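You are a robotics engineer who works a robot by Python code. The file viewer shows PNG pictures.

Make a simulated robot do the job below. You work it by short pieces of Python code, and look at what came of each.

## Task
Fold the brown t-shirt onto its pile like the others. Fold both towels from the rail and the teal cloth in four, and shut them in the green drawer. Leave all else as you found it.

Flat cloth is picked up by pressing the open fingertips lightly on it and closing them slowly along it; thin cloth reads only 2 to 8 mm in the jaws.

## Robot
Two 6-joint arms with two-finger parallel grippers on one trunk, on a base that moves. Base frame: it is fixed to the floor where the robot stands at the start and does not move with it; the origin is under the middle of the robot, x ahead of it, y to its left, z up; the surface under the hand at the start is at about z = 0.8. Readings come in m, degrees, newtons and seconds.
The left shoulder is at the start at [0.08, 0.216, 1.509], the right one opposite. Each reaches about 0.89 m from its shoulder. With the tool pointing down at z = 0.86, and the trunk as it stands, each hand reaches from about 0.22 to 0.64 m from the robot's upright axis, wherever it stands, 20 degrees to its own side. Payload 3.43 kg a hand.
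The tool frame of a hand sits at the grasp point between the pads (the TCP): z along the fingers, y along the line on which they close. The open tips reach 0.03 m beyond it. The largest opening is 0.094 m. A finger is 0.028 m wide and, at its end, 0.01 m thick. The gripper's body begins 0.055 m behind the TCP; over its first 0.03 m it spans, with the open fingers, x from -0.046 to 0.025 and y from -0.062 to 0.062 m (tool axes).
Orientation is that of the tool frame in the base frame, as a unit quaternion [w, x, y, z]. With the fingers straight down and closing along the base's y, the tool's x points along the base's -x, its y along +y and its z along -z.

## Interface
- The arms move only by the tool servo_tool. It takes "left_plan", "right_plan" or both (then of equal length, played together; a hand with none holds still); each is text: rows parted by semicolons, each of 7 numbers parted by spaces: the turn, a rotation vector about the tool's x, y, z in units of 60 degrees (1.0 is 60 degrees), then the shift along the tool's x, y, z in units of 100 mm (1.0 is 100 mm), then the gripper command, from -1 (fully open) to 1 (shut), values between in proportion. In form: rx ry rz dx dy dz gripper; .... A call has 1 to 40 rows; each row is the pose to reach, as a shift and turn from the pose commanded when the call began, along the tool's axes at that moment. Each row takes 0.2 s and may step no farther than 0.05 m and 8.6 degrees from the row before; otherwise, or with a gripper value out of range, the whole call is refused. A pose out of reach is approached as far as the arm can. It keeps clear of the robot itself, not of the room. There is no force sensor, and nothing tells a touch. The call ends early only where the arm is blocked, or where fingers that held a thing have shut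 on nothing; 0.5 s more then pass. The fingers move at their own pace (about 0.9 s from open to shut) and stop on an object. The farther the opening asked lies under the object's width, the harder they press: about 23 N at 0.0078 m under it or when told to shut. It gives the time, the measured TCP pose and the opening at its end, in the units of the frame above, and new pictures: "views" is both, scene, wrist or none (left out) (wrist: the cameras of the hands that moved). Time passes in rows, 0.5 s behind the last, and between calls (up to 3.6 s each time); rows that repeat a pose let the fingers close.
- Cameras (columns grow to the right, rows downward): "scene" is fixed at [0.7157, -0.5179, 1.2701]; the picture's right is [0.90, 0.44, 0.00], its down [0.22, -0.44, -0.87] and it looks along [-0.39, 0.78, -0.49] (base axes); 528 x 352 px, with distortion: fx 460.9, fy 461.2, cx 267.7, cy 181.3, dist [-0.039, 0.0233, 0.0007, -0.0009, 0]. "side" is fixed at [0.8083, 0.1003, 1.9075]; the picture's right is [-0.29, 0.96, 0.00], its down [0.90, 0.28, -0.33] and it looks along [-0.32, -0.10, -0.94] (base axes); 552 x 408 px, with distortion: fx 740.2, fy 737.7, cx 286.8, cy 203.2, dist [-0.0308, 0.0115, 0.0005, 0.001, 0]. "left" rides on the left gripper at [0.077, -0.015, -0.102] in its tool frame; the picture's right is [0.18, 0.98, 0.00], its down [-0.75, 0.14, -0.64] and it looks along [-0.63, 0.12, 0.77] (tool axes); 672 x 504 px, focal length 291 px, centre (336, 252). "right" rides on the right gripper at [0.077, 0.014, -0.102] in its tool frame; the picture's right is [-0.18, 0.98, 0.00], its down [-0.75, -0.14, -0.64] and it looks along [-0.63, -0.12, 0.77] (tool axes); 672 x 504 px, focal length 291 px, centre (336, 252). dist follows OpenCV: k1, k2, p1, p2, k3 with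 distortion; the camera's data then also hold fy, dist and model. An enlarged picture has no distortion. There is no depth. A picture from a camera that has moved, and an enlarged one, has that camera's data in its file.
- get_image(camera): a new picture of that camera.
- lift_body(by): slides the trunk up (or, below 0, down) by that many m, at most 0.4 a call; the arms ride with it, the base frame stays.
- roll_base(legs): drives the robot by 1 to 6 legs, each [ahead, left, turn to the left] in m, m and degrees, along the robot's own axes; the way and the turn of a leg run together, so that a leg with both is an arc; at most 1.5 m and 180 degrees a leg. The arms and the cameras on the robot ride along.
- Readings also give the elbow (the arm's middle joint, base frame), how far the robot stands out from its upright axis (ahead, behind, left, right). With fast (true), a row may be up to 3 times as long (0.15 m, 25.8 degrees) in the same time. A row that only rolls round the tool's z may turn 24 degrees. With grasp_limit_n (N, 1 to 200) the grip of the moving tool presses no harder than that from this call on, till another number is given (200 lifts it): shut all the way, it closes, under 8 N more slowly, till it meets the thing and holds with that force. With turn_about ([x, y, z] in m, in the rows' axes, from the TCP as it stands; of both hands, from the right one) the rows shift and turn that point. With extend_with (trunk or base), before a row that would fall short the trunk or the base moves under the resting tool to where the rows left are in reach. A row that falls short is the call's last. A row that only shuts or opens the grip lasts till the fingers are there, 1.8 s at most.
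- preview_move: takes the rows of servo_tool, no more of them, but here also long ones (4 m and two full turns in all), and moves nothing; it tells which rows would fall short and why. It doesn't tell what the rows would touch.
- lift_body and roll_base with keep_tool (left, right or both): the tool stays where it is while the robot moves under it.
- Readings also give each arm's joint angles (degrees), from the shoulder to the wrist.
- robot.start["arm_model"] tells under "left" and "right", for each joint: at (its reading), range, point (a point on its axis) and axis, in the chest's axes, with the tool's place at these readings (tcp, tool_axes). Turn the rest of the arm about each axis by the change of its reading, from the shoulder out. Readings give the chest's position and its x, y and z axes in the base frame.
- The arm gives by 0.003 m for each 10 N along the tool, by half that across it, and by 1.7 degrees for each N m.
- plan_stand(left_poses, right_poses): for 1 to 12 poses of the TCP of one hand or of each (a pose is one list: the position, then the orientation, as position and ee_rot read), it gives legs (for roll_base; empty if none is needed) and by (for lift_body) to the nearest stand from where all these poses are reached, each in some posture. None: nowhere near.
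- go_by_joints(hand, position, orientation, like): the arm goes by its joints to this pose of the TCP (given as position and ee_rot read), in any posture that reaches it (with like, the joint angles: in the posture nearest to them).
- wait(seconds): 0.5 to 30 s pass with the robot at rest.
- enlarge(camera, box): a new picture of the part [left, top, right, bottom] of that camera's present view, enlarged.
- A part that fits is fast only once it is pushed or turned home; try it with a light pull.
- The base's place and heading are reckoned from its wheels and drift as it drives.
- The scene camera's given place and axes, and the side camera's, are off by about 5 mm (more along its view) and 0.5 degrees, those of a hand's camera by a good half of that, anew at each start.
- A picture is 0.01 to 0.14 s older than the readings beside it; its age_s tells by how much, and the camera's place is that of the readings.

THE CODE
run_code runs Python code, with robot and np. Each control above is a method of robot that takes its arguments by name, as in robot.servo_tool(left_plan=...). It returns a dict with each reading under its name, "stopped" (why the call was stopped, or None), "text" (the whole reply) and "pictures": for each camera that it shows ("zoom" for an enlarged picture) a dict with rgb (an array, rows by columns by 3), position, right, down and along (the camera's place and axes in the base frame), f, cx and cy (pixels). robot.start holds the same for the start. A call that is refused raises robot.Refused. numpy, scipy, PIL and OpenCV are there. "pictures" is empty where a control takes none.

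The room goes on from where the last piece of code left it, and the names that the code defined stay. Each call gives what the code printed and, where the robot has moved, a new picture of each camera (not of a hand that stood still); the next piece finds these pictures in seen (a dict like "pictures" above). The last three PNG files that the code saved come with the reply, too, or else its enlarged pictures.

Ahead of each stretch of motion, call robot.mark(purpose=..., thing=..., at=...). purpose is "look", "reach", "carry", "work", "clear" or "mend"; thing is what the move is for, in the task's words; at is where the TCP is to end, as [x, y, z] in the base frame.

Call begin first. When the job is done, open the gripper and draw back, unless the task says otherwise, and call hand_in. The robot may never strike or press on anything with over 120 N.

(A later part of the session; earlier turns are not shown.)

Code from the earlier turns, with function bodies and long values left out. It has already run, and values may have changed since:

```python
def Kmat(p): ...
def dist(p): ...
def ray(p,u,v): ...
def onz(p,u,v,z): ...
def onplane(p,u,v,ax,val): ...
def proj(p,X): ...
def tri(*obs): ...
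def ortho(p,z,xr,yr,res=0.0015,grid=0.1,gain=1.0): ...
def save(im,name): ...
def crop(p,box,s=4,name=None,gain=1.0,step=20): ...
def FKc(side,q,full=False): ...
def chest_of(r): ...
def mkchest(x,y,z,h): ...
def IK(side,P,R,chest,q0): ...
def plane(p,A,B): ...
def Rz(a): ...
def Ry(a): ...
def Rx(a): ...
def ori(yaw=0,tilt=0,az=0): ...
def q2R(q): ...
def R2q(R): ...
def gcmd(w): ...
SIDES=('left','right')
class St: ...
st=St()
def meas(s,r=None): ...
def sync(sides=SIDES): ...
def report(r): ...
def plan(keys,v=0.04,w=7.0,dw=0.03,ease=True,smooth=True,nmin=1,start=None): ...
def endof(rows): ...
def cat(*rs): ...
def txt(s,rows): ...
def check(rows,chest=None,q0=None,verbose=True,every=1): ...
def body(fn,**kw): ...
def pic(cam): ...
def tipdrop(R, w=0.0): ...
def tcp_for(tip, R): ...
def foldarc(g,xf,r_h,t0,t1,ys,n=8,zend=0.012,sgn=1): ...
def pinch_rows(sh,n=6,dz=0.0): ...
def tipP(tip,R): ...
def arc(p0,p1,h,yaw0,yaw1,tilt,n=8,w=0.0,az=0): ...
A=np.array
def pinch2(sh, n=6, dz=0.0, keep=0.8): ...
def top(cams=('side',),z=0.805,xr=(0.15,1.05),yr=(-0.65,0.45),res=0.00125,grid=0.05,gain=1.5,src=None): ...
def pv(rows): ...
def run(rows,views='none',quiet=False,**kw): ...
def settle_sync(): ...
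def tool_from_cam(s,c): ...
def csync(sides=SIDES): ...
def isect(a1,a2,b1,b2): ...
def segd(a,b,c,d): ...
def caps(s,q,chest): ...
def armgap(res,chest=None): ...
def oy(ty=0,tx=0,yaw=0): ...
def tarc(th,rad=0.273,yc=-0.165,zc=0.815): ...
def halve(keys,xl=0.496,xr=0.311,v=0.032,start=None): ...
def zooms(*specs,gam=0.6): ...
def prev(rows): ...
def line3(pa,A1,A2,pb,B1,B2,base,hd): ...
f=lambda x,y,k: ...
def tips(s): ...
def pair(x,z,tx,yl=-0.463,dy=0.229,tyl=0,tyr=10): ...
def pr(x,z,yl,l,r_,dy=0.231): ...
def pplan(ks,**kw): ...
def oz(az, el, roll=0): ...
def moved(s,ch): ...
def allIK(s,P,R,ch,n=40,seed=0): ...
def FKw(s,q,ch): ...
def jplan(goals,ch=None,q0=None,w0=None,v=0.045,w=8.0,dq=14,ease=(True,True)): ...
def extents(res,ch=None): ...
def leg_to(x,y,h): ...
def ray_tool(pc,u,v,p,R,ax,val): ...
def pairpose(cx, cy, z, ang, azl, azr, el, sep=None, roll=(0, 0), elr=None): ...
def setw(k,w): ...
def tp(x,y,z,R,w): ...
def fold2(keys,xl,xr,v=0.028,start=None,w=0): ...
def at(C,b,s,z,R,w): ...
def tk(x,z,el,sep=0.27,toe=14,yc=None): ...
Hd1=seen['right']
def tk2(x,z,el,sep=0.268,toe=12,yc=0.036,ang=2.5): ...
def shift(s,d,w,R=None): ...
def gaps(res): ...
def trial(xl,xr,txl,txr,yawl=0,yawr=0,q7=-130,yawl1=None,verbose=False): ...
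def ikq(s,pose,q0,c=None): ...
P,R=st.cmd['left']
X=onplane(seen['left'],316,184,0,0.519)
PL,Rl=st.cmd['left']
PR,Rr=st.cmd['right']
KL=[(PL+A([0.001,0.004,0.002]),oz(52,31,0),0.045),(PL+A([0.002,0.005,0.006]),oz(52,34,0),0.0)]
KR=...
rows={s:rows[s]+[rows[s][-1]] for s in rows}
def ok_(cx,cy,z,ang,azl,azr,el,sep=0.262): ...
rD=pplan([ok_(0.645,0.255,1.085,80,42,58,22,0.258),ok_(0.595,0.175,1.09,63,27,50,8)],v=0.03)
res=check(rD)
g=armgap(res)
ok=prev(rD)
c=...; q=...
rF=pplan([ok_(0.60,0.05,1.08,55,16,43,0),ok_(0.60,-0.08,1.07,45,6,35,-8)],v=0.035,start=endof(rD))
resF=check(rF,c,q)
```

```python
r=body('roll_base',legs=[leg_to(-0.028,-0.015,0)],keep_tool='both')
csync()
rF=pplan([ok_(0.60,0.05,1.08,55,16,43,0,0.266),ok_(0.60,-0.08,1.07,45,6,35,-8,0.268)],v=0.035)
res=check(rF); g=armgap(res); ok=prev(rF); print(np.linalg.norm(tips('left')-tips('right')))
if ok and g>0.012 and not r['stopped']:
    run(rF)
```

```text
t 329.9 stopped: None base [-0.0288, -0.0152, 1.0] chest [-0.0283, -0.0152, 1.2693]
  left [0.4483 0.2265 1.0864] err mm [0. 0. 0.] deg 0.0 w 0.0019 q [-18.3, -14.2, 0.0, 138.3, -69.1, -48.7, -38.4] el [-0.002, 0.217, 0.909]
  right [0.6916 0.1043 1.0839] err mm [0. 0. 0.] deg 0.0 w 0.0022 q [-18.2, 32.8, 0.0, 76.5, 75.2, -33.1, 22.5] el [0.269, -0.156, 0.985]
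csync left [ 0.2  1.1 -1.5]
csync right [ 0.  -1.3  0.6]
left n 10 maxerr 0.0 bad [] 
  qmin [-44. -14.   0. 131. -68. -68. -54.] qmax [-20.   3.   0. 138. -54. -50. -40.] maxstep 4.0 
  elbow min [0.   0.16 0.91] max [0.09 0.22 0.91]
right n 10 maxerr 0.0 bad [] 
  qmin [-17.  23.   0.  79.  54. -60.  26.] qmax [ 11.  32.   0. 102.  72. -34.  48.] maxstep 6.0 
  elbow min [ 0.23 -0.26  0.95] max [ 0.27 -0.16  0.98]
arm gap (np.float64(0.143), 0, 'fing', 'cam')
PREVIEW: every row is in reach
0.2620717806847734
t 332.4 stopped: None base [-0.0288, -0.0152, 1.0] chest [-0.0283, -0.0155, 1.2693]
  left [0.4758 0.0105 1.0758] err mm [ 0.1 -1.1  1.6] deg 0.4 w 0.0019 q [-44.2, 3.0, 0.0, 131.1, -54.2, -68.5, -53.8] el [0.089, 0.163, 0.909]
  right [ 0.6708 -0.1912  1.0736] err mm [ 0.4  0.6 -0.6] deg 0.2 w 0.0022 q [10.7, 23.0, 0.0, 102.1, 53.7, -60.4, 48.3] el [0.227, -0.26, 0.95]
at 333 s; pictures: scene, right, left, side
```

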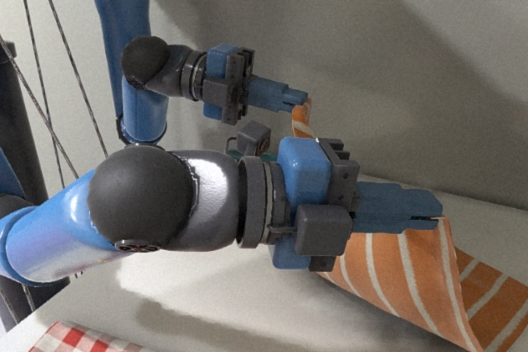

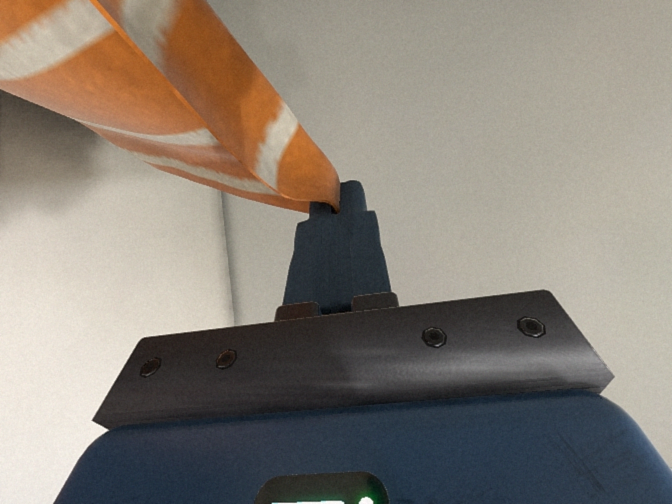

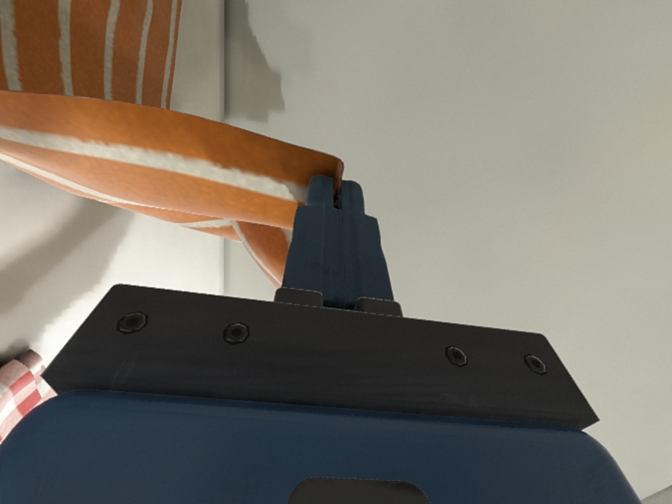

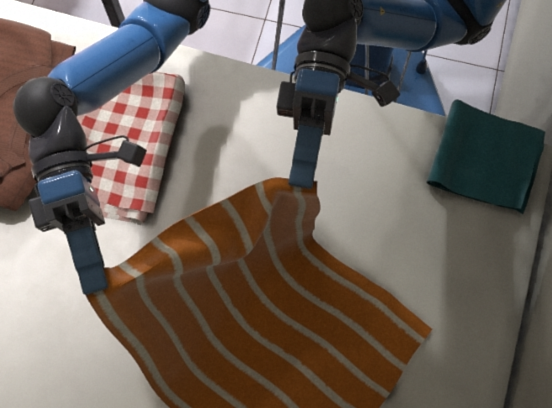

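```python
r=body('lift_body',by=0.235)
csync()
YC=-0.012
def okp(x,z,el,sep=0.285,yc=None,ang=0,azl=-16,azr=6): return pairpose(x,YC if yc is None else yc,z,ang,ang+azl,ang+azr,el,sep=sep)
rH=pplan([ok_(0.595,-0.04,1.345,22,-4,20,-14,0.275),okp(0.59,1.345,-22,0.28)],v=0.03)
res=check(rH); g=armgap(res); extents(res); ok=prev(rH)
if ok and g>0.012 and not r['stopped']:
    run(rH)
    Z=zooms(('side',[90,150,440,400]),gam=0.6)
```

```text
t 336.6 stopped: None base [-0.0288, -0.0152, 1.0] chest [-0.0279, -0.0155, 1.5039]
  left [0.4762 0.0104 1.3104] err mm [0. 0. 0.] deg 0.0 w 0.0019 q [-44.2, 3.0, 0.0, 131.1, -54.2, -68.5, -53.8] el [0.089, 0.163, 1.144]
  right [ 0.6714 -0.1903  1.3072] err mm [0. 0. 0.] deg 0.0 w 0.0022 q [10.5, 22.9, 0.0, 102.0, 53.7, -60.2, 48.2] el [0.227, -0.26, 1.185]
csync left [-0.   0.9 -1.1]
csync right [-0.1 -1.5  1.2]
left n 7 maxerr 0.0 bad [] 
  qmin [-41.   3.   0. 133. -49. -84. -97.] qmax [ -3.  18.   0. 140.  13. -68. -58.] maxstep 13.0 
  elbow min [0.09 0.17 1.14] max [0.2  0.2  1.17]
right n 7 maxerr 0.0 bad [] 
  qmin [ -9.  17.   0. 105.  -4. -84.  53.] qmax [ 10.  23.   0. 135.  49. -61.  92.] maxstep 11.0 
  elbow min [ 0.2  -0.26  1.17] max [ 0.23 -0.21  1.18]
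arm gap (np.float64(0.16), 0, 'fing', 'cam')
left lowest over table 1.105 most left 0.269
right lowest over table 1.117 most left -0.058
PREVIEW: every row is in reach
t 340.0 stopped: None base [-0.0288, -0.0151, 1.0] chest [-0.028, -0.0152, 1.5039]
  left [0.5634 0.1349 1.358 ] err mm [ 0.1 -0.8  1.8] deg 0.2 w 0.0019 q [-3.3, 18.5, 0.0, 133.5, 12.4, -84.5, -96.4] el [0.198, 0.195, 1.172]
  right [ 0.5621 -0.1538  1.3554] err mm [-0.2  1.1 -0.8] deg 0.2 w 0.0022 q [-9.2, 17.1, 0.0, 135.1, -3.8, -84.2, 91.9] el [0.194, -0.205, 1.169]
at 341 s; pictures: scene, right, left, side, z0.png
```

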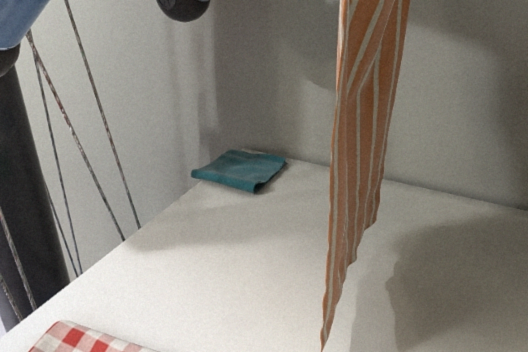

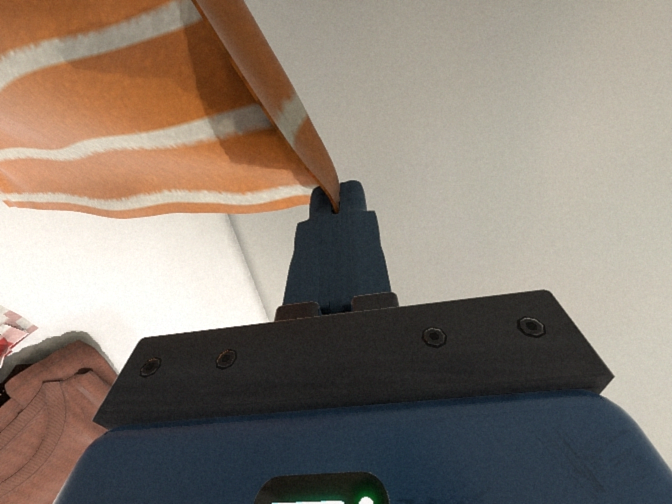

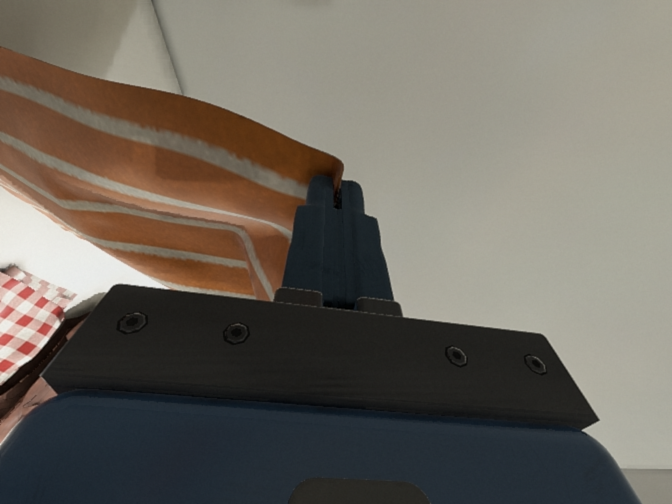

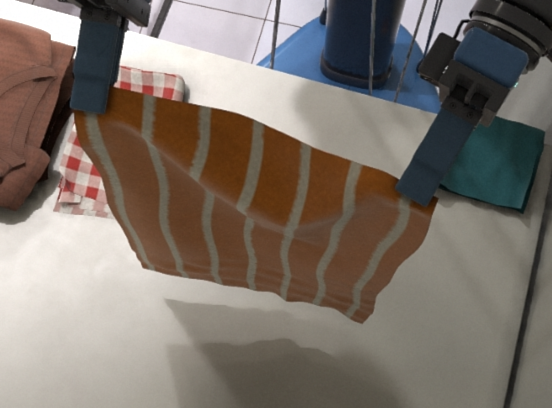

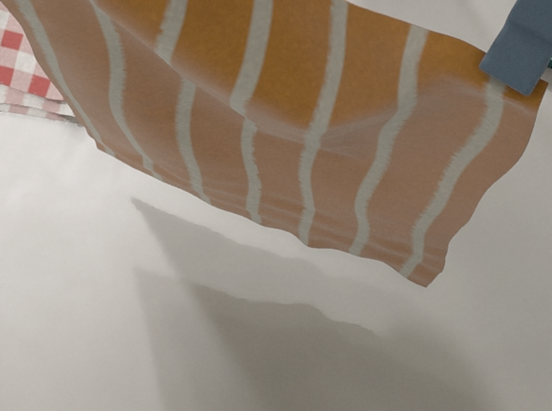

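```python
csync()
pS=seen['side'];pC=seen['scene']
BL=tri((Z[0],427,287),(pC,376,222)); print('bottom left',BL)
print('bottom right',onz(Z[0],97,149,BL[0][2]))
print('red',onz(pS,185,76,0.81),onz(pS,55,210,0.803))
print(tips('left'),tips('right'))
```

```text
csync left [-0.2  0.   0.7]
csync right [-0.7 -0.7  0.4]
bottom left (array([0.5944, 0.1477, 0.8281]), [0.0009, 0.0009])
bottom right [ 0.5604 -0.1925  0.8281]
red [ 0.2702 -0.2446  0.81  ] [ 0.5538 -0.3625  0.803 ]
[0.5898 0.1281 1.3457] [ 0.5893 -0.1527  1.3454]
at 343 s; pictures: none, as the robot has not moved
```

```python
YC=-0.008
rS=pplan([okp(0.562,1.312,-28,0.286),okp(0.495,1.25,-42,0.287),okp(0.385,1.148,-63,0.287),okp(0.27,1.04,-78,0.287)],v=0.034)
res=check(rS); g=armgap(res); extents(res); ok=prev(rS)
if ok and g>0.012:
    robot.mark(purpose='work',thing='orange striped towel',at=list(map(float,rS['left'][-1][0])))
    run(rS)
    top(('side',),z=0.803,xr=(0.2,0.7),yr=(-0.3,0.25),res=0.0007,gain=1.3)
```

```text
left n 14 maxerr 0.0 bad [] 
  qmin [ -18.  -25.    0.  135.   -0. -112.  -97.] qmax [ -3.  17.   0. 145.  13. -86. -89.] maxstep 5.0 
  elbow min [-0.06  0.2   1.14] max [0.19 0.24 1.17]
right n 14 maxerr 0.0 bad [] 
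  qmin [ -23.  -25.    0.  136.   -6. -113.   92.] qmax [ -9.  16.   0. 146.  -4. -86. 106.] maxstep 5.0 
  elbow min [-0.05 -0.28  1.14] max [ 0.19 -0.21  1.17]
arm gap (np.float64(0.135), 13, 'body', 'cam')
left lowest over table 1.025 most left 0.287
right lowest over table 1.025 most left -0.046
PREVIEW: every row is in reach
t 346.5 stopped: None base [-0.0287, -0.0152, 1.0] chest [-0.0281, -0.0155, 1.5039]
  left [0.2638 0.1363 1.0707] err mm [-0.2 -0.9  1.4] deg 0.2 w 0.0019 q [-17.9, -24.5, 0.0, 141.8, -0.3, -105.5, -89.1] el [-0.063, 0.235, 1.159]
  right [ 0.265  -0.1509  1.0673] err mm [ 1.2  1.3 -2. ] deg 0.2 w 0.0022 q [-23.1, -24.6, 0.0, 141.2, -3.8, -105.0, 106.5] el [-0.053, -0.277, 1.159]
at 347 s; pictures: scene, right, left, side, top_side.png
```

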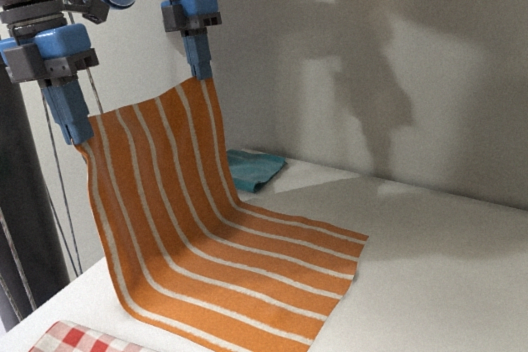

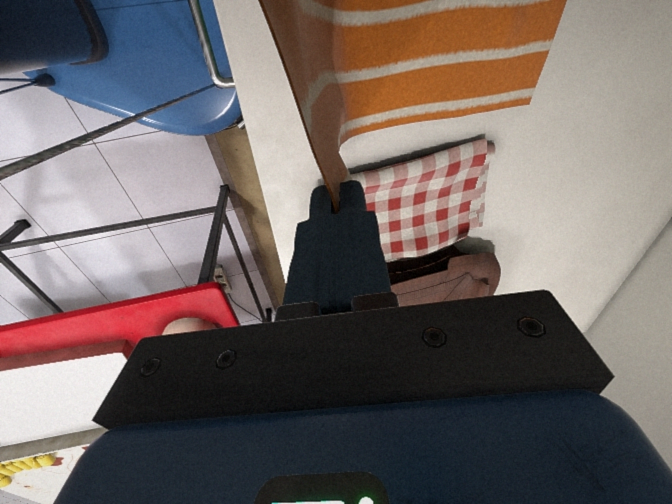

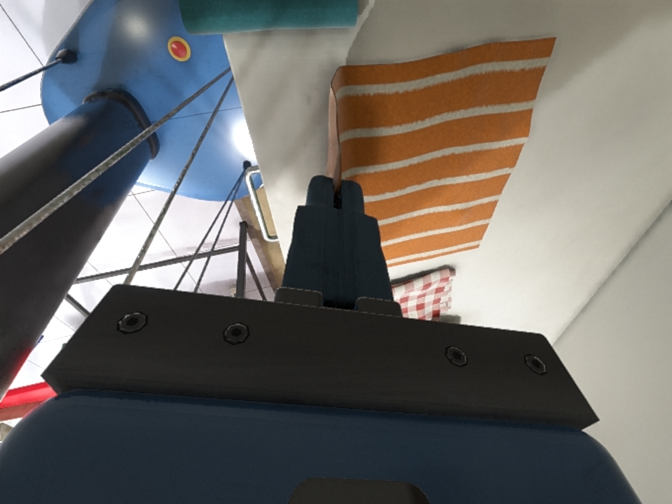

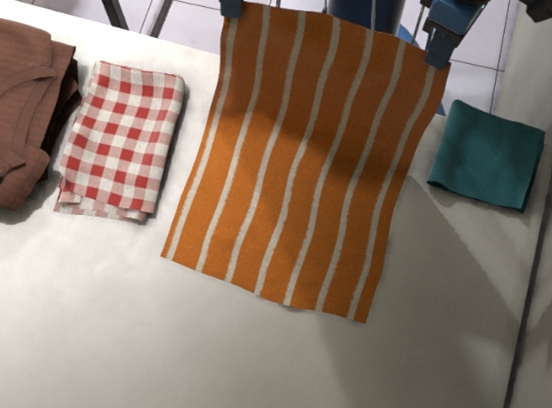

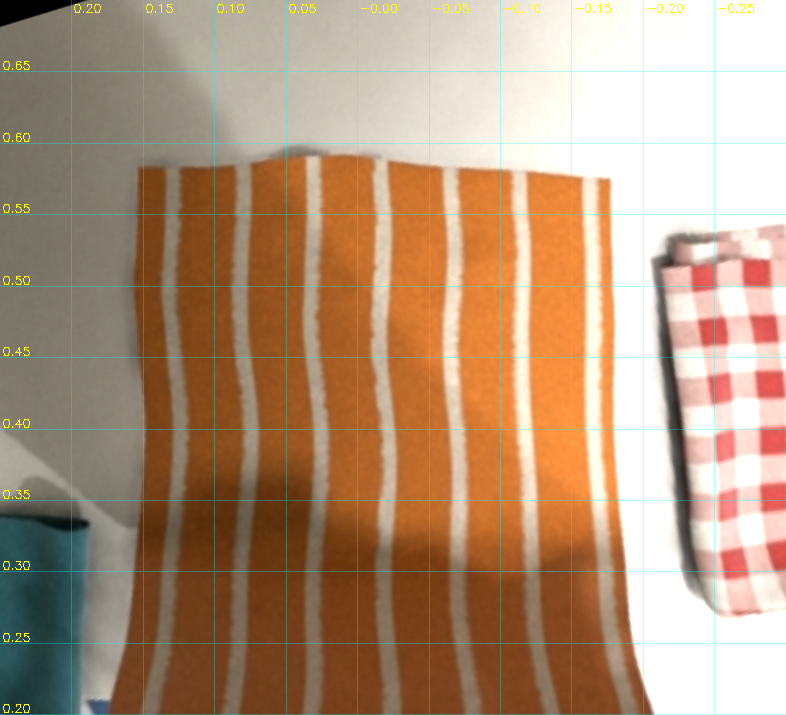

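```python
Hd3=seen['right']; Hd3L=seen['left']
print(onz(seen['left'],556,38,0.802),onz(seen['right'],530,104,0.802),onz(seen['left'],479,245,0.802))
ZH=zooms(('right',[170,0,290,140]),('left',[215,140,315,260]),gam=0.7)
print('handle bend',tri((Hd3,217,82),(Hd1,88,170)),tri((Hd3,217,82),(Hd3L,265,239)))
```

```text
[0.587 0.147 0.802] [ 0.584  -0.1853  0.802 ] [ 0.5742 -0.1791  0.802 ]
handle bend (array([ 0.1854, -0.1241,  0.7321]), [0.0001, 0.0001]) (array([ 0.1783, -0.1251,  0.7209]), [0.0053, 0.0053])
at 347 s; pictures: z0.png, z1.png
```

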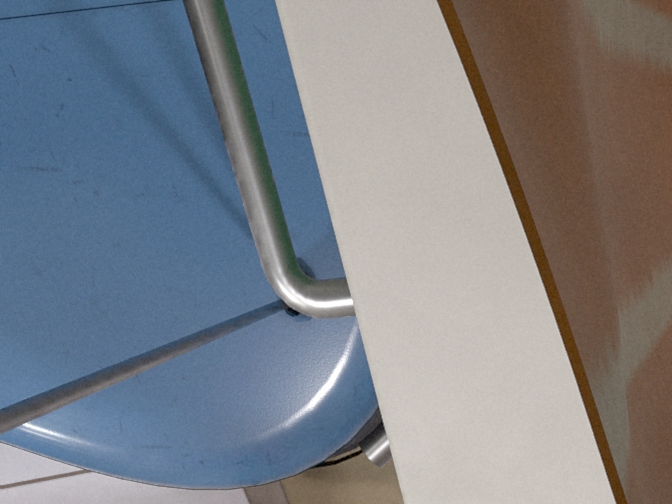

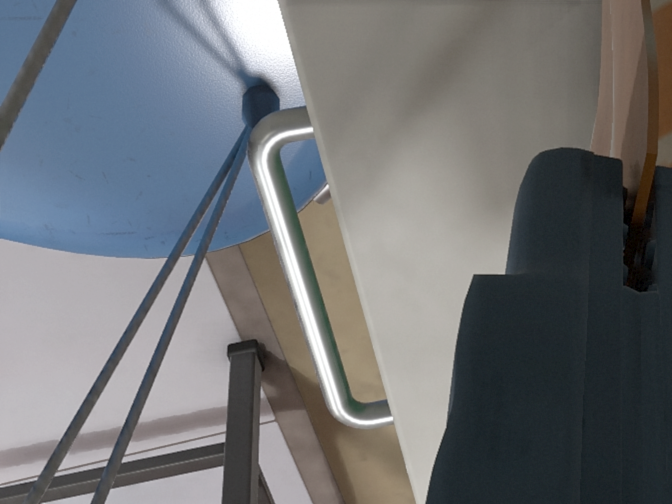

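```python
print('left bend',onz(ZH[1],262,140,0.728),'right bend',onz(ZH[1],342,415,0.728),onz(ZH[0],290,295,0.728))
def okq(x,z,el,yc,sep=0.288): return okp(x,z,el,sep,yc=yc,ang=-0.8)
rO=pplan([okq(0.345,1.025,-76,-0.010),okq(0.425,0.995,-73,-0.013),okq(0.49,0.94,-71,-0.016),okq(0.53,0.87,-70,-0.018),okq(0.543,0.822,-70,-0.019)],v=0.03)
res=check(rO); g=armgap(res); extents(res); ok=prev(rO)
if ok and g>0.012:
    robot.mark(purpose='work',thing='orange striped towel',at=list(map(float,rO['left'][-1][0])))
    run(rO)
    top(('side',),z=0.805,xr=(0.2,0.7),yr=(-0.3,0.25),res=0.0007,gain=1.3)
```

```text
left bend [0.1809 0.0136 0.728 ] right bend [ 0.1768 -0.1201  0.728 ] [ 0.185  -0.1244  0.728 ]
left n 14 maxerr 0.0 bad [] 
  qmin [ -16.  -22.    0.   60.    0. -105. -101.] qmax [ -8.  14.   0. 140.   4. -55. -91.] maxstep 8.0 
  elbow min [-0.05  0.19  1.14] max [0.17 0.23 1.16]
right n 14 maxerr 0.0 bad [] 
  qmin [ -21.  -23.    0.   64.   -4. -105.   94.] qmax [ -8.  12.   0. 140.  -1. -56. 105.] maxstep 8.0 
  elbow min [-0.04 -0.27  1.14] max [ 0.17 -0.21  1.16]
arm gap (np.float64(0.136), 0, 'body', 'cam')
left lowest over table 0.806 most left 0.281
right lowest over table 0.806 most left -0.047
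PREVIEW: every row is in reach
t 350.8 stopped: None base [-0.0288, -0.0152, 1.0] chest [-0.028, -0.0155, 1.5039]
  left [0.5352 0.1278 0.8515] err mm [ 0.  -0.2  1.3] deg 0.3 w 0.0019 q [-8.1, 14.4, 0.0, 60.6, 3.8, -55.7, -101.1] el [0.174, 0.185, 1.162]
  right [ 0.5328 -0.1619  0.8488] err mm [ 2.   2.  -1.4] deg 0.2 w 0.0022 q [-7.8, 12.6, 0.0, 62.7, -1.6, -55.2, 94.0] el [0.168, -0.2129, 1.158]
at 351 s; pictures: scene, right, left, side, top_side.png
```

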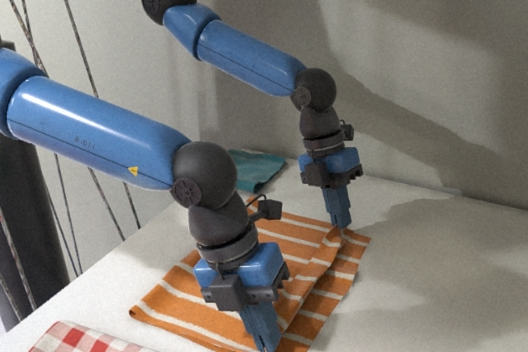

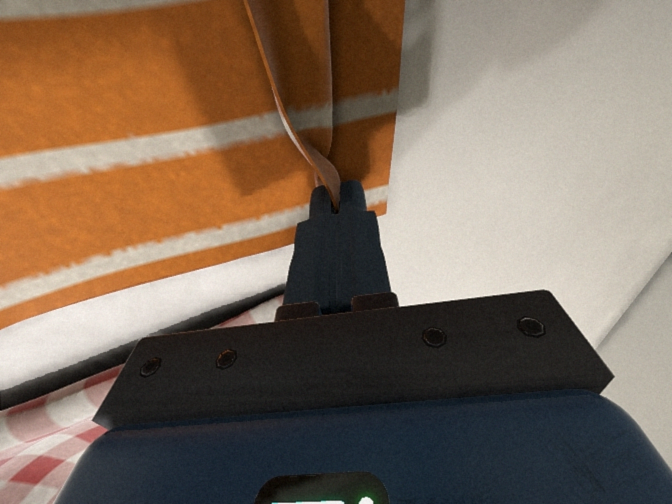

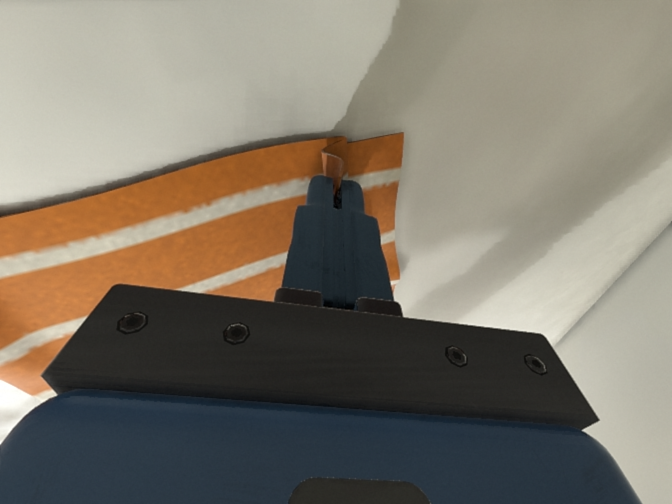

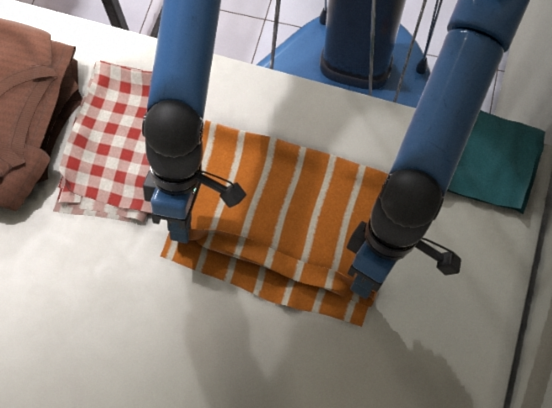

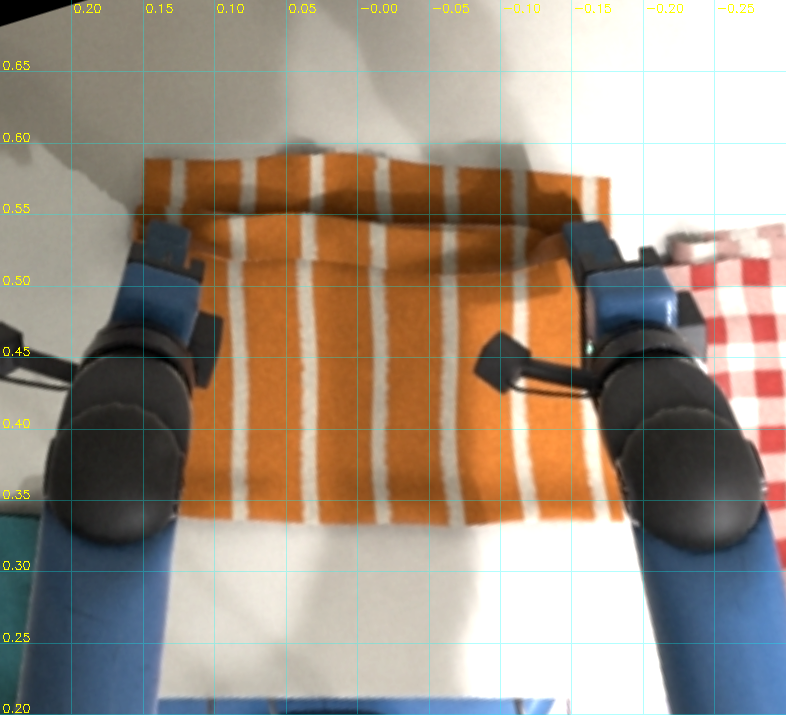

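```python
rT=pplan([okq(0.548,0.828,-80,-0.019,0.294),okq(0.553,0.825,-89,-0.019,0.298)],v=0.012,w=5)
res=check(rT); ok=prev(rT)
if ok:
    run(rT)
    top(('side',),z=0.805,xr=(0.2,0.7),yr=(-0.3,0.25),res=0.0007,gain=1.3)
```

```text
left n 6 maxerr 0.0 bad [] 
  qmin [  -9.   16.    0.   32.    0.  -66. -101.] qmax [ -8.  34.   0.  59.   3. -57. -99.] maxstep 8.0 
  elbow min [0.18 0.17 1.17] max [0.28 0.18 1.22]
right n 6 maxerr 0.0 bad [] 
  qmin [ -7.  13.   0.  39.  -1. -68.  92.] qmax [ -6.  30.   0.  63.  -0. -58.  93.] maxstep 7.0 
  elbow min [ 0.17 -0.21  1.16] max [ 0.27 -0.2   1.21]
PREVIEW: every row is in reach
t 352.4 stopped: None base [-0.0287, -0.0152, 1.0] chest [-0.0278, -0.0155, 1.5039]
  left [0.5545 0.1296 0.8561] err mm [-0.1 -0.5  1.1] deg 0.3 w 0.0019 q [-8.8, 33.9, 0.0, 32.2, 0.1, -65.4, -98.7] el [0.279, 0.169, 1.224]
  right [ 0.553  -0.1666  0.8532] err mm [ 2.6  1.4 -1.8] deg 0.4 w 0.0022 q [-6.4, 30.6, 0.0, 37.6, 0.1, -66.9, 91.9] el [0.269, -0.203, 1.211]
at 352 s; pictures: scene, right, left, side, top_side.png
```

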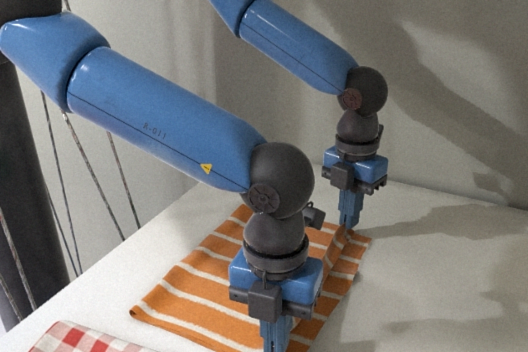

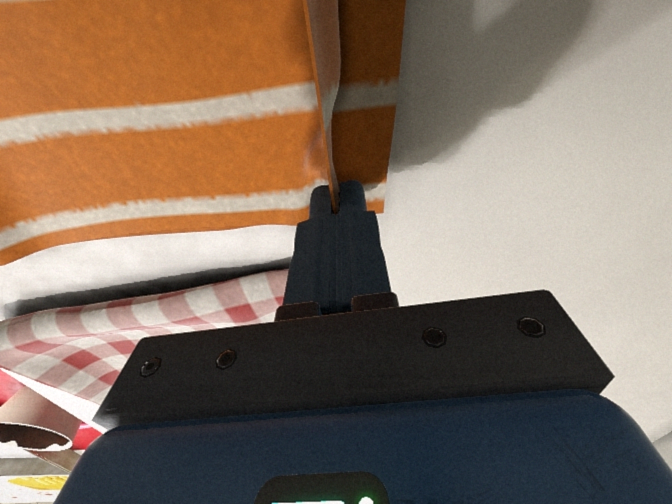

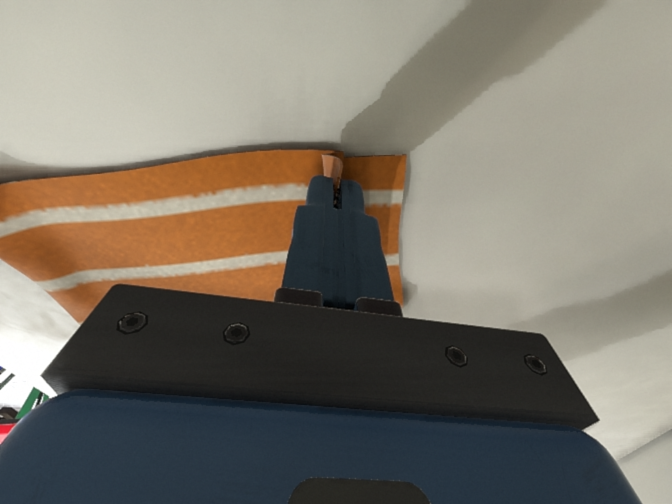

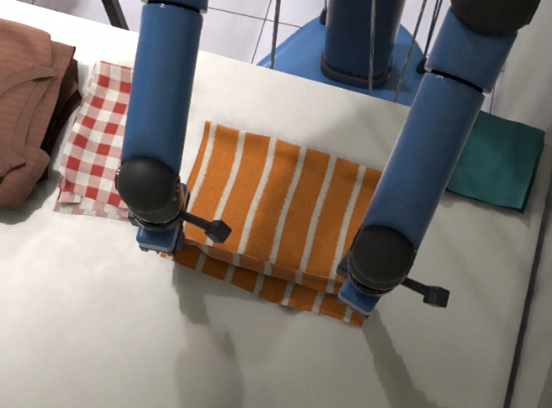

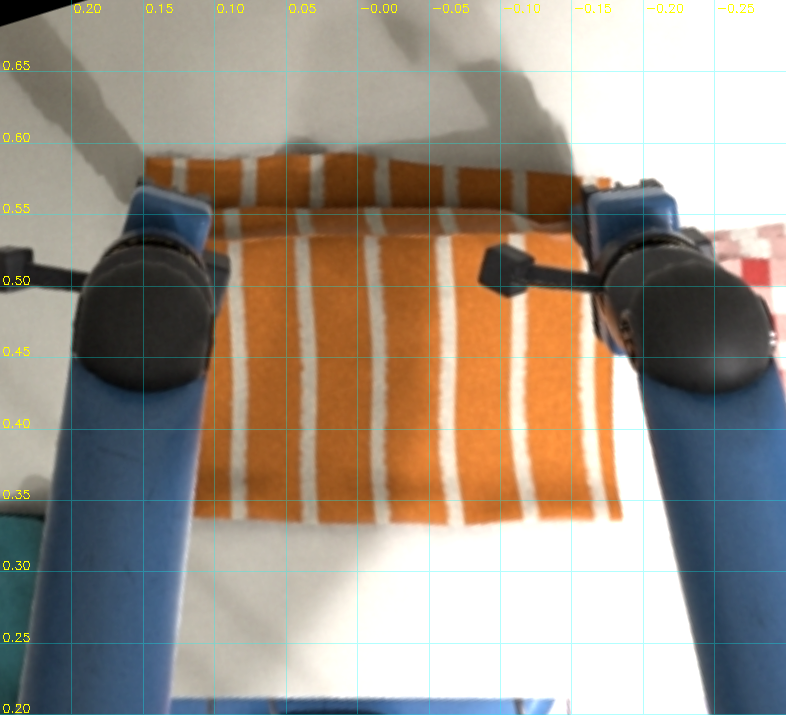

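```python
r1=pplan([setw(okq(0.562,0.823,-87,-0.019,0.298),0.0),setw(okq(0.574,0.821,-84,-0.019,0.298),0.012),setw(okq(0.610,0.819,-76,-0.019,0.30),0.026)],v=0.009,dw=0.008,ease=False)
r2=plan({'left':[tp(0.605,0.12,0.865,ori(-88,18,-10),0.035),tp(0.58,0.04,0.895,ori(-50,20,-15),0.045),tp(0.565,-0.05,0.895,ori(-12,20,-25),0.05)],
         'right':[tp(0.595,-0.168,0.865,ori(-70,16),0.035),tp(0.47,-0.18,0.895,ori(-35,12),0.04),tp(0.36,-0.18,0.88,ori(-4,8),0.042)]},v=0.04,w=8,start=endof(r1))
rows=cat(r1,r2); res=check(rows); g=armgap(res); ok=prev(rows)
c=mkchest(-0.028,-0.0155,1.32,1); q={s:ikq(s,rows[s][-1],res[s][0][-1],c) for s in SIDES}; print([q[s].round() for s in SIDES]); armgap({s:([q[s]],) for s in SIDES},c)
if ok and g>0.012:
    robot.mark(purpose='clear',thing='orange striped towel',at=list(map(float,rows['left'][-1][0])))
    run(rows)
    top(('side',),z=0.806,xr=(0.25,0.68),yr=(-0.26,0.22),res=0.0006,gain=1.3)
```

```text
left n 21 maxerr 1.9 bad [6] 
  qmin [ -27.   20.    0.   12.   -1.  -66. -103.] qmax [ -7.  42.   0.  65.   4. -41.  14.] maxstep 18.0 
  elbow min [0.2  0.12 1.18] max [0.32 0.18 1.26]
right n 21 maxerr 0.0 bad [] 
  qmin [-10. -12.   0.  29.  -2. -84.  14.] qmax [ -6.  34.   0. 104.  -0. -49.  92.] maxstep 12.0 
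  elbow min [ 0.01 -0.24  1.14] max [ 0.29 -0.2   1.22]
arm gap (np.float64(0.084), 20, 'cam', 'body')
PREVIEW: every row is in reach
IK err right 10.541965209044818
[array([-27.,  26.,   0.,  90.,  -0., -96.,  14.]), array([  -9.,   -8.,    0.,  132.,   -2., -115.,   14.])]
arm gap (np.float64(0.086), 0, 'cam', 'body')
t 357.2 stopped: None base [-0.0287, -0.0152, 1.0] chest [-0.028, -0.0154, 1.5041]
  left [ 0.5557 -0.0462  0.924 ] err mm [-0.  -0.5  0.8] deg 0.4 w 0.0498 q [-27.0, 24.4, 0.0, 59.2, -0.6, -63.9, 14.3] el [0.213, 0.12, 1.19]
  right [ 0.3579 -0.1788  0.9079] err mm [ 2.1  1.2 -1.8] deg 0.5 w 0.0421 q [-9.7, -12.1, 0.0, 103.2, -1.4, -82.9, 14.4] el [0.015, -0.237, 1.142]
at 357 s; pictures: scene, right, left, side, top_side.png
```

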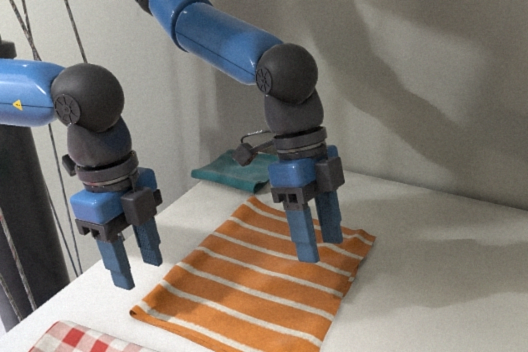

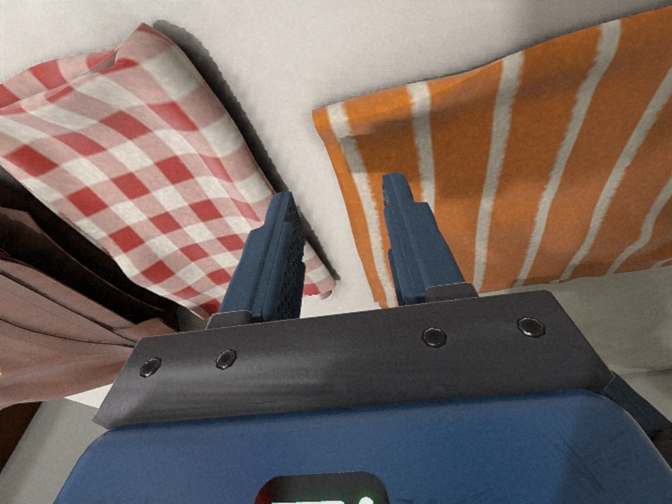

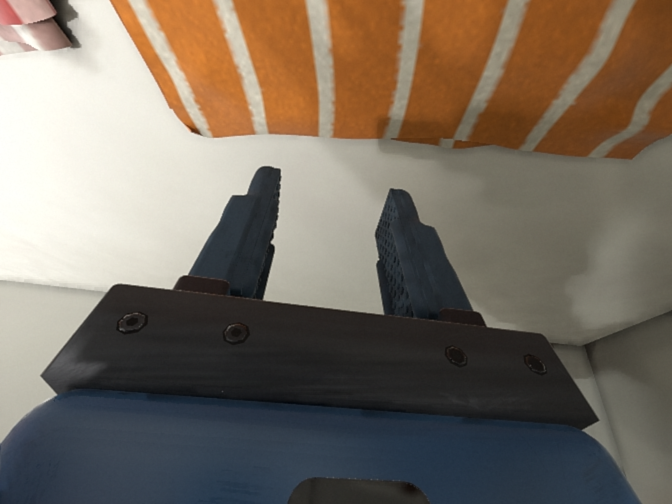

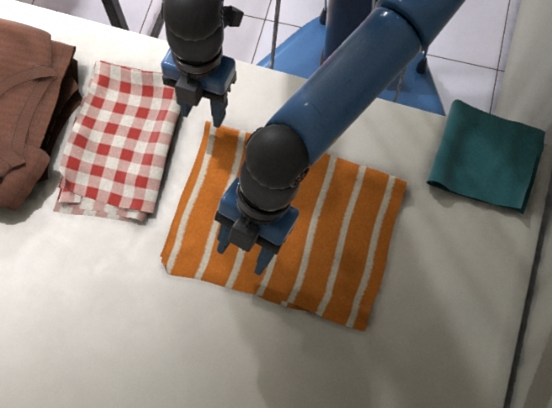

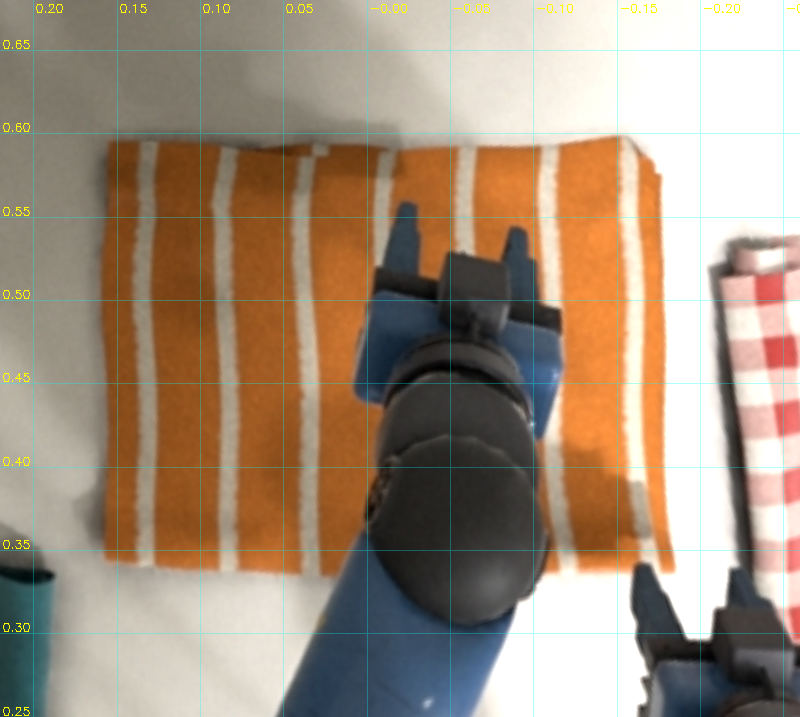

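```python
csync()
print(onz(seen['right'],313,110,0.808),onz(seen['left'],191,131,0.803))
rows=plan({'left':[tp(0.555,-0.155,0.86,ori(-3,26,-32),0.054)],'right':[tp(0.357,-0.172,0.845,ori(0,8),0.052)]},v=0.03)
res=check(rows); g=armgap(res); ok=prev(rows)
c=mkchest(-0.028,-0.0155,1.305,1); q={s:ikq(s,rows[s][-1],res[s][0][-1],c) for s in SIDES}; print([q[s].round() for s in SIDES]); g2=armgap({s:([q[s]],) for s in SIDES},c)
rp={'left':[tp(0.557,-0.162,0.80,oy(1.5,0,0),0.05)],'right':[tp(0.357,-0.165,0.80,oy(1.5,0,0),0.05)]}; rs=check(rp,c,q); armgap(rs,c)
```

```text
csync left [-0.2 -0.2  0.5]
csync right [ 2.2  1.2 -1.8]
[ 0.3392 -0.186   0.808 ] [ 0.593  -0.1824  0.803 ]
left n 5 maxerr 0.0 bad [] 
  qmin [-37.  25.   0.  32.  -2. -61.  17.] qmax [-28.  35.   0.  57.  -1. -41.  34.] maxstep 7.0 
  elbow min [0.21 0.06 1.19] max [0.24 0.11 1.23]
right n 5 maxerr 0.0 bad [] 
  qmin [-11. -12.   0.  97.  -2. -82.  12.] qmax [-10. -12.   0. 102.  -2. -77.  14.] maxstep 2.0 
  elbow min [ 0.02 -0.24  1.14] max [ 0.02 -0.24  1.14]
arm gap (np.float64(0.011), 4, 'cam', 'body')
PREVIEW: every row is in reach
[array([-37.,  28.,   0.,  81.,  -2., -83.,  33.]), array([ -11.,   -8.,    0.,  130.,   -2., -114.,   11.])]
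arm gap (np.float64(0.011), 0, 'cam', 'body')
left n 1 maxerr 0.5 bad [] 
  qmin [-37.  61.   0.  12.  -1. -74.  36.] qmax [-37.  61.   0.  12.  -1. -74.  36.] maxstep 0 
  elbow min [0.32 0.   1.16] max [0.32 0.   1.16]
right n 1 maxerr 0.0 bad [] 
  qmin [ -10.   -6.    0.  119.    2. -113.   12.] qmax [ -10.   -6.    0.  119.    2. -113.   12.] maxstep 0 
  elbow min [ 0.06 -0.23  0.94] max [ 0.06 -0.23  0.94]
arm gap (np.float64(0.042), 0, 'fore', 'wrist')
at 357 s; pictures: scene, side
```

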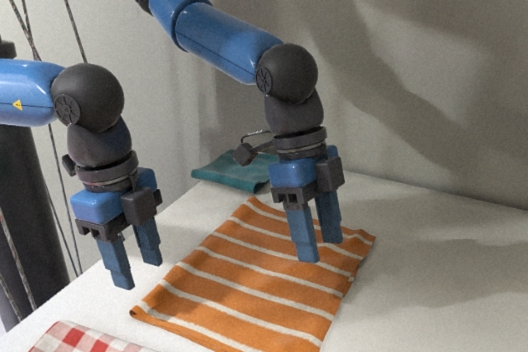

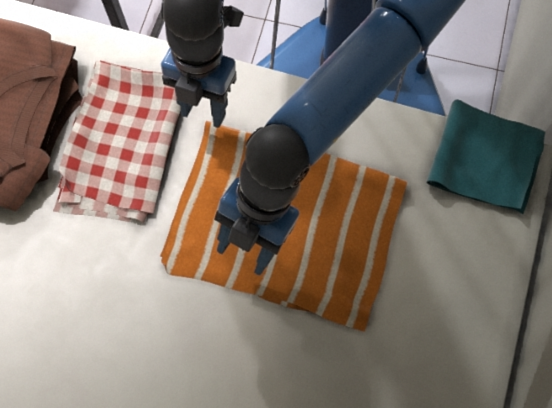

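```python
rows=plan({'left':[tp(0.562,-0.12,0.865,ori(-3,24,-32),0.054)],'right':[tp(0.357,-0.172,0.845,ori(0,12),0.052)]},v=0.03)
res=check(rows); g=armgap(res); ok=prev(rows)
c=mkchest(-0.028,-0.0155,1.31,1); q={s:ikq(s,rows[s][-1],res[s][0][-1],c) for s in SIDES}; print([q[s].round() for s in SIDES]); g2=armgap({s:([q[s]],) for s in SIDES},c)
rp={'left':[tp(0.557,-0.162,0.80,oy(1.5,4,0),0.05)],'right':[tp(0.357,-0.165,0.80,oy(1.5,2,0),0.05)]}; rs=check(rp,c,q); armgap(rs,c)
if ok and min(g,g2)>0.012:
    robot.mark(purpose='reach',thing='orange striped towel',at=[0.557,-0.162,0.83])
    run(rows,quiet=True)
    r=body('lift_body',by=-0.194,keep_tool='both')
    csync()
    Z=zooms(('left',[130,30,400,232]),gam=0.7)
    top(('left','right'),z=0.804,xr=(0.3,0.64),yr=(-0.25,-0.05),res=0.0005,grid=0.02,gain=1.1)
```

```text
left n 4 maxerr 0.0 bad [] 
  qmin [-33.  25.   0.  41.  -0. -61.  17.] qmax [-28.  31.   0.  57.   0. -48.  29.] maxstep 6.0 
  elbow min [0.22 0.08 1.19] max [0.23 0.12 1.21]
right n 4 maxerr 0.0 bad [] 
  qmin [-12. -14.   0.  98.  -3. -81.  13.] qmax [-10. -13.   0. 102.  -2. -73.  14.] maxstep 4.0 
  elbow min [ 0.   -0.24  1.14] max [ 0.01 -0.24  1.14]
arm gap (np.float64(0.036), 3, 'cam', 'body')
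PREVIEW: every row is in reach
[array([-33.,  27.,   0.,  83.,   0., -86.,  29.]), array([ -12.,  -11.,    0.,  131.,   -3., -108.,   12.])]
arm gap (np.float64(0.036), 0, 'cam', 'body')
left n 1 maxerr 0.0 bad [] 
  qmin [-38.  51.   0.  31.  -4. -80.  37.] qmax [-38.  51.   0.  31.  -4. -80.  37.] maxstep 0 
  elbow min [0.29 0.02 1.11] max [0.29 0.02 1.11]
right n 1 maxerr 0.0 bad [] 
  qmin [ -10.   -7.    0.  120.    1. -111.   12.] qmax [ -10.   -7.    0.  120.    1. -111.   12.] maxstep 0 
  elbow min [ 0.05 -0.23  0.95] max [ 0.05 -0.23  0.95]
arm gap (np.float64(0.029), 0, 'fore', 'fore')
t 362.1 stopped: None base [-0.0288, -0.0152, 1.0] chest [-0.0283, -0.0155, 1.3104]
  left [ 0.5515 -0.1139  0.894 ] err mm [0. 0. 0.] deg 0.0 w 0.0528 q [-32.9, 27.3, 0.0, 83.1, 0.0, -86.3, 29.3] el [0.217, 0.096, 1.006]
  right [ 0.3508 -0.1728  0.8751] err mm [0. 0. 0.] deg 0.0 w 0.053 q [-11.8, -11.0, 0.0, 131.3, -2.6, -108.7, 11.7] el [0.023, -0.237, 0.948]
csync left [-0.1  0.2 -0.2]
csync right [ 0. -0.  0.]
at 362 s; pictures: scene, right, left, side, z0.png, top_left.png, top_right.png
```

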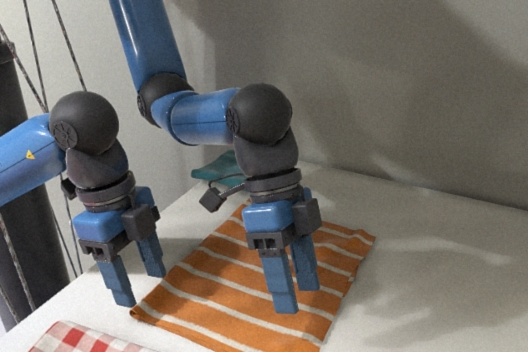

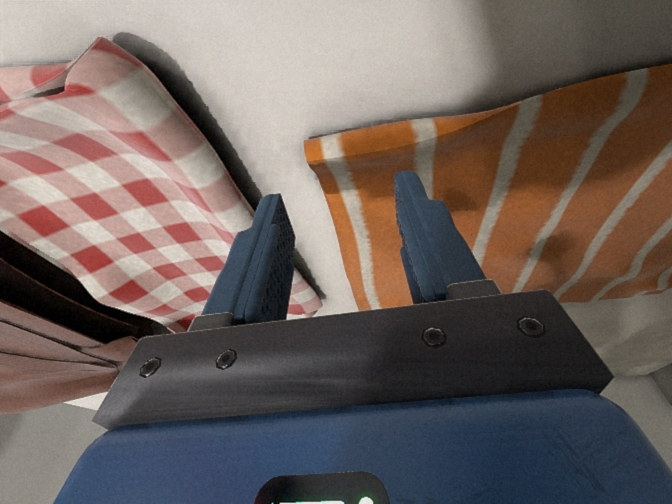

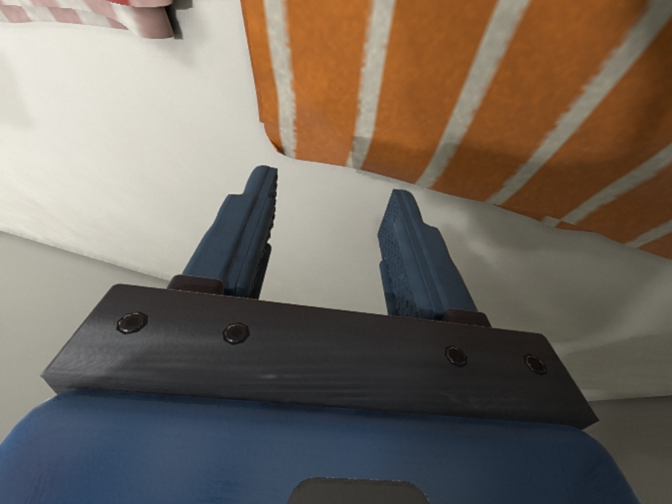

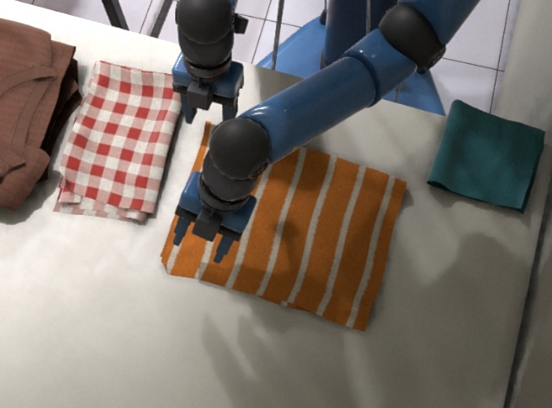

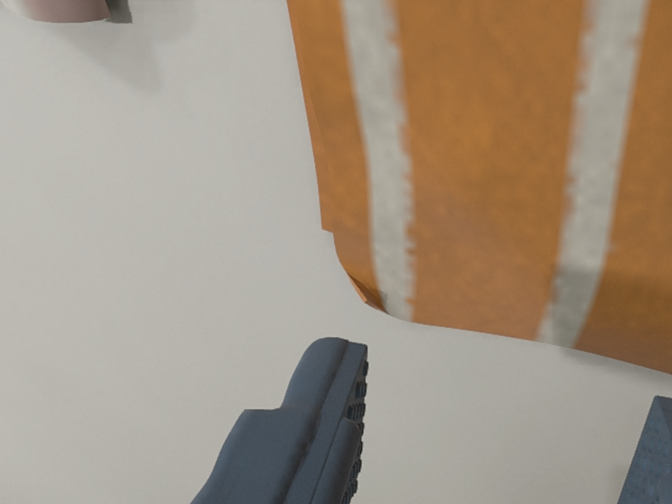

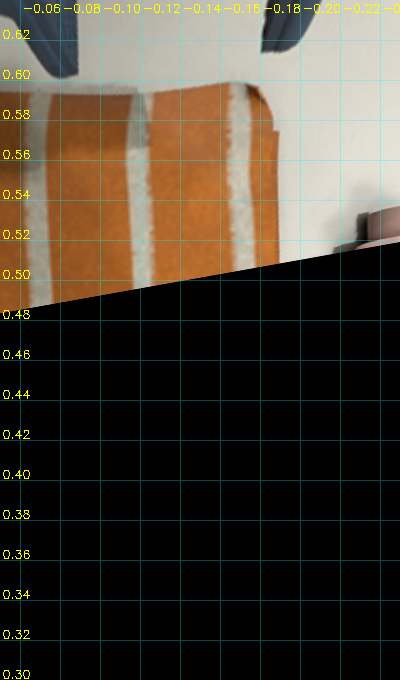

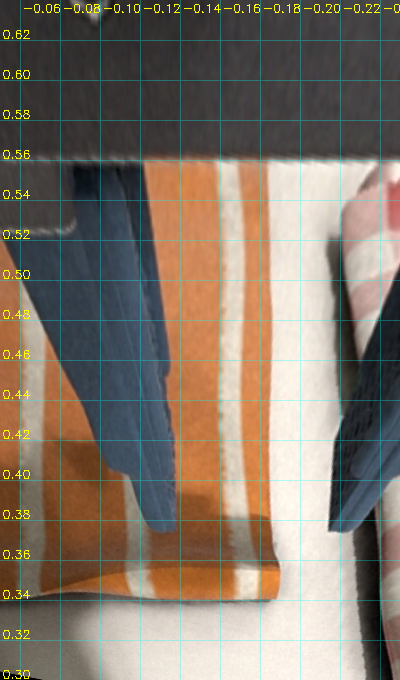

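```python
Rl=oy(1.2,3.5,0); Rr=oy(1.2,1.5,0)
r1=plan({'left':[tp(0.560,-0.165,0.83,oy(0,8,0),0.052),tp(0.560,-0.168,0.7992,Rl,0.052)],'right':[tp(0.358,-0.167,0.825,oy(1,5,0),0.052),tp(0.358,-0.167,0.7995,Rr,0.052)]},v=0.02)
sv=({s:st.cmd[s] for s in SIDES},dict(st.w))
for s in SIDES: st.cmd[s]=r1[s][-1][:2]; st.w[s]=0.052
rp=pinch2({'left':(0,1),'right':(0,1)},n=8,keep=0.9)
for s in SIDES: st.cmd[s]=sv[0][s]; st.w[s]=sv[1][s]
rows=cat(r1,rp); res=check(rows); g=armgap(res); ok=prev(rows)
if ok and g>0.012:
    run(rows)
    Z=zooms(('left',[230,80,450,245]),('right',[250,100,450,250]),('scene',[100,270,340,352]),gam=0.7)
```

```text
left n 15 maxerr 0.0 bad [] 
  qmin [-38.  29.   0.  23.  -5. -88.  31.] qmax [-34.  55.   0.  80.  -1. -76.  38.] maxstep 15.0 
  elbow min [0.22 0.01 1.01] max [0.3  0.09 1.13]
right n 15 maxerr 0.0 bad [] 
  qmin [ -14.  -10.    0.  118.   -2. -112.   11.] qmax [ -10.   -6.    0.  131.    1. -110.   16.] maxstep 3.0 
  elbow min [ 0.03 -0.24  0.95] max [ 0.06 -0.23  0.95]
arm gap (np.float64(0.022), 14, 'fore', 'wrist')
PREVIEW: every row is in reach
t 366.6 stopped: None base [-0.0288, -0.0152, 1.0] chest [-0.0298, -0.0156, 1.3105]
  left [ 0.5584 -0.1477  0.8332] err mm [ 0.2 -2.5  3.6] deg 0.2 w 0.0084 q [-36.1, 49.0, 0.0, 36.3, -3.0, -83.2, 35.7] el [0.291, 0.029, 1.101]
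  right [ 0.3573 -0.1441  0.8325] err mm [0.1 0.1 2.5] deg 0.5 w 0.0077 q [-14.7, -5.6, 0.0, 118.7, 0.5, -111.1, 15.7] el [0.056, -0.229, 0.946]
at 367 s; pictures: scene, right, left, side, z0.png, z1.png, z2.png
```

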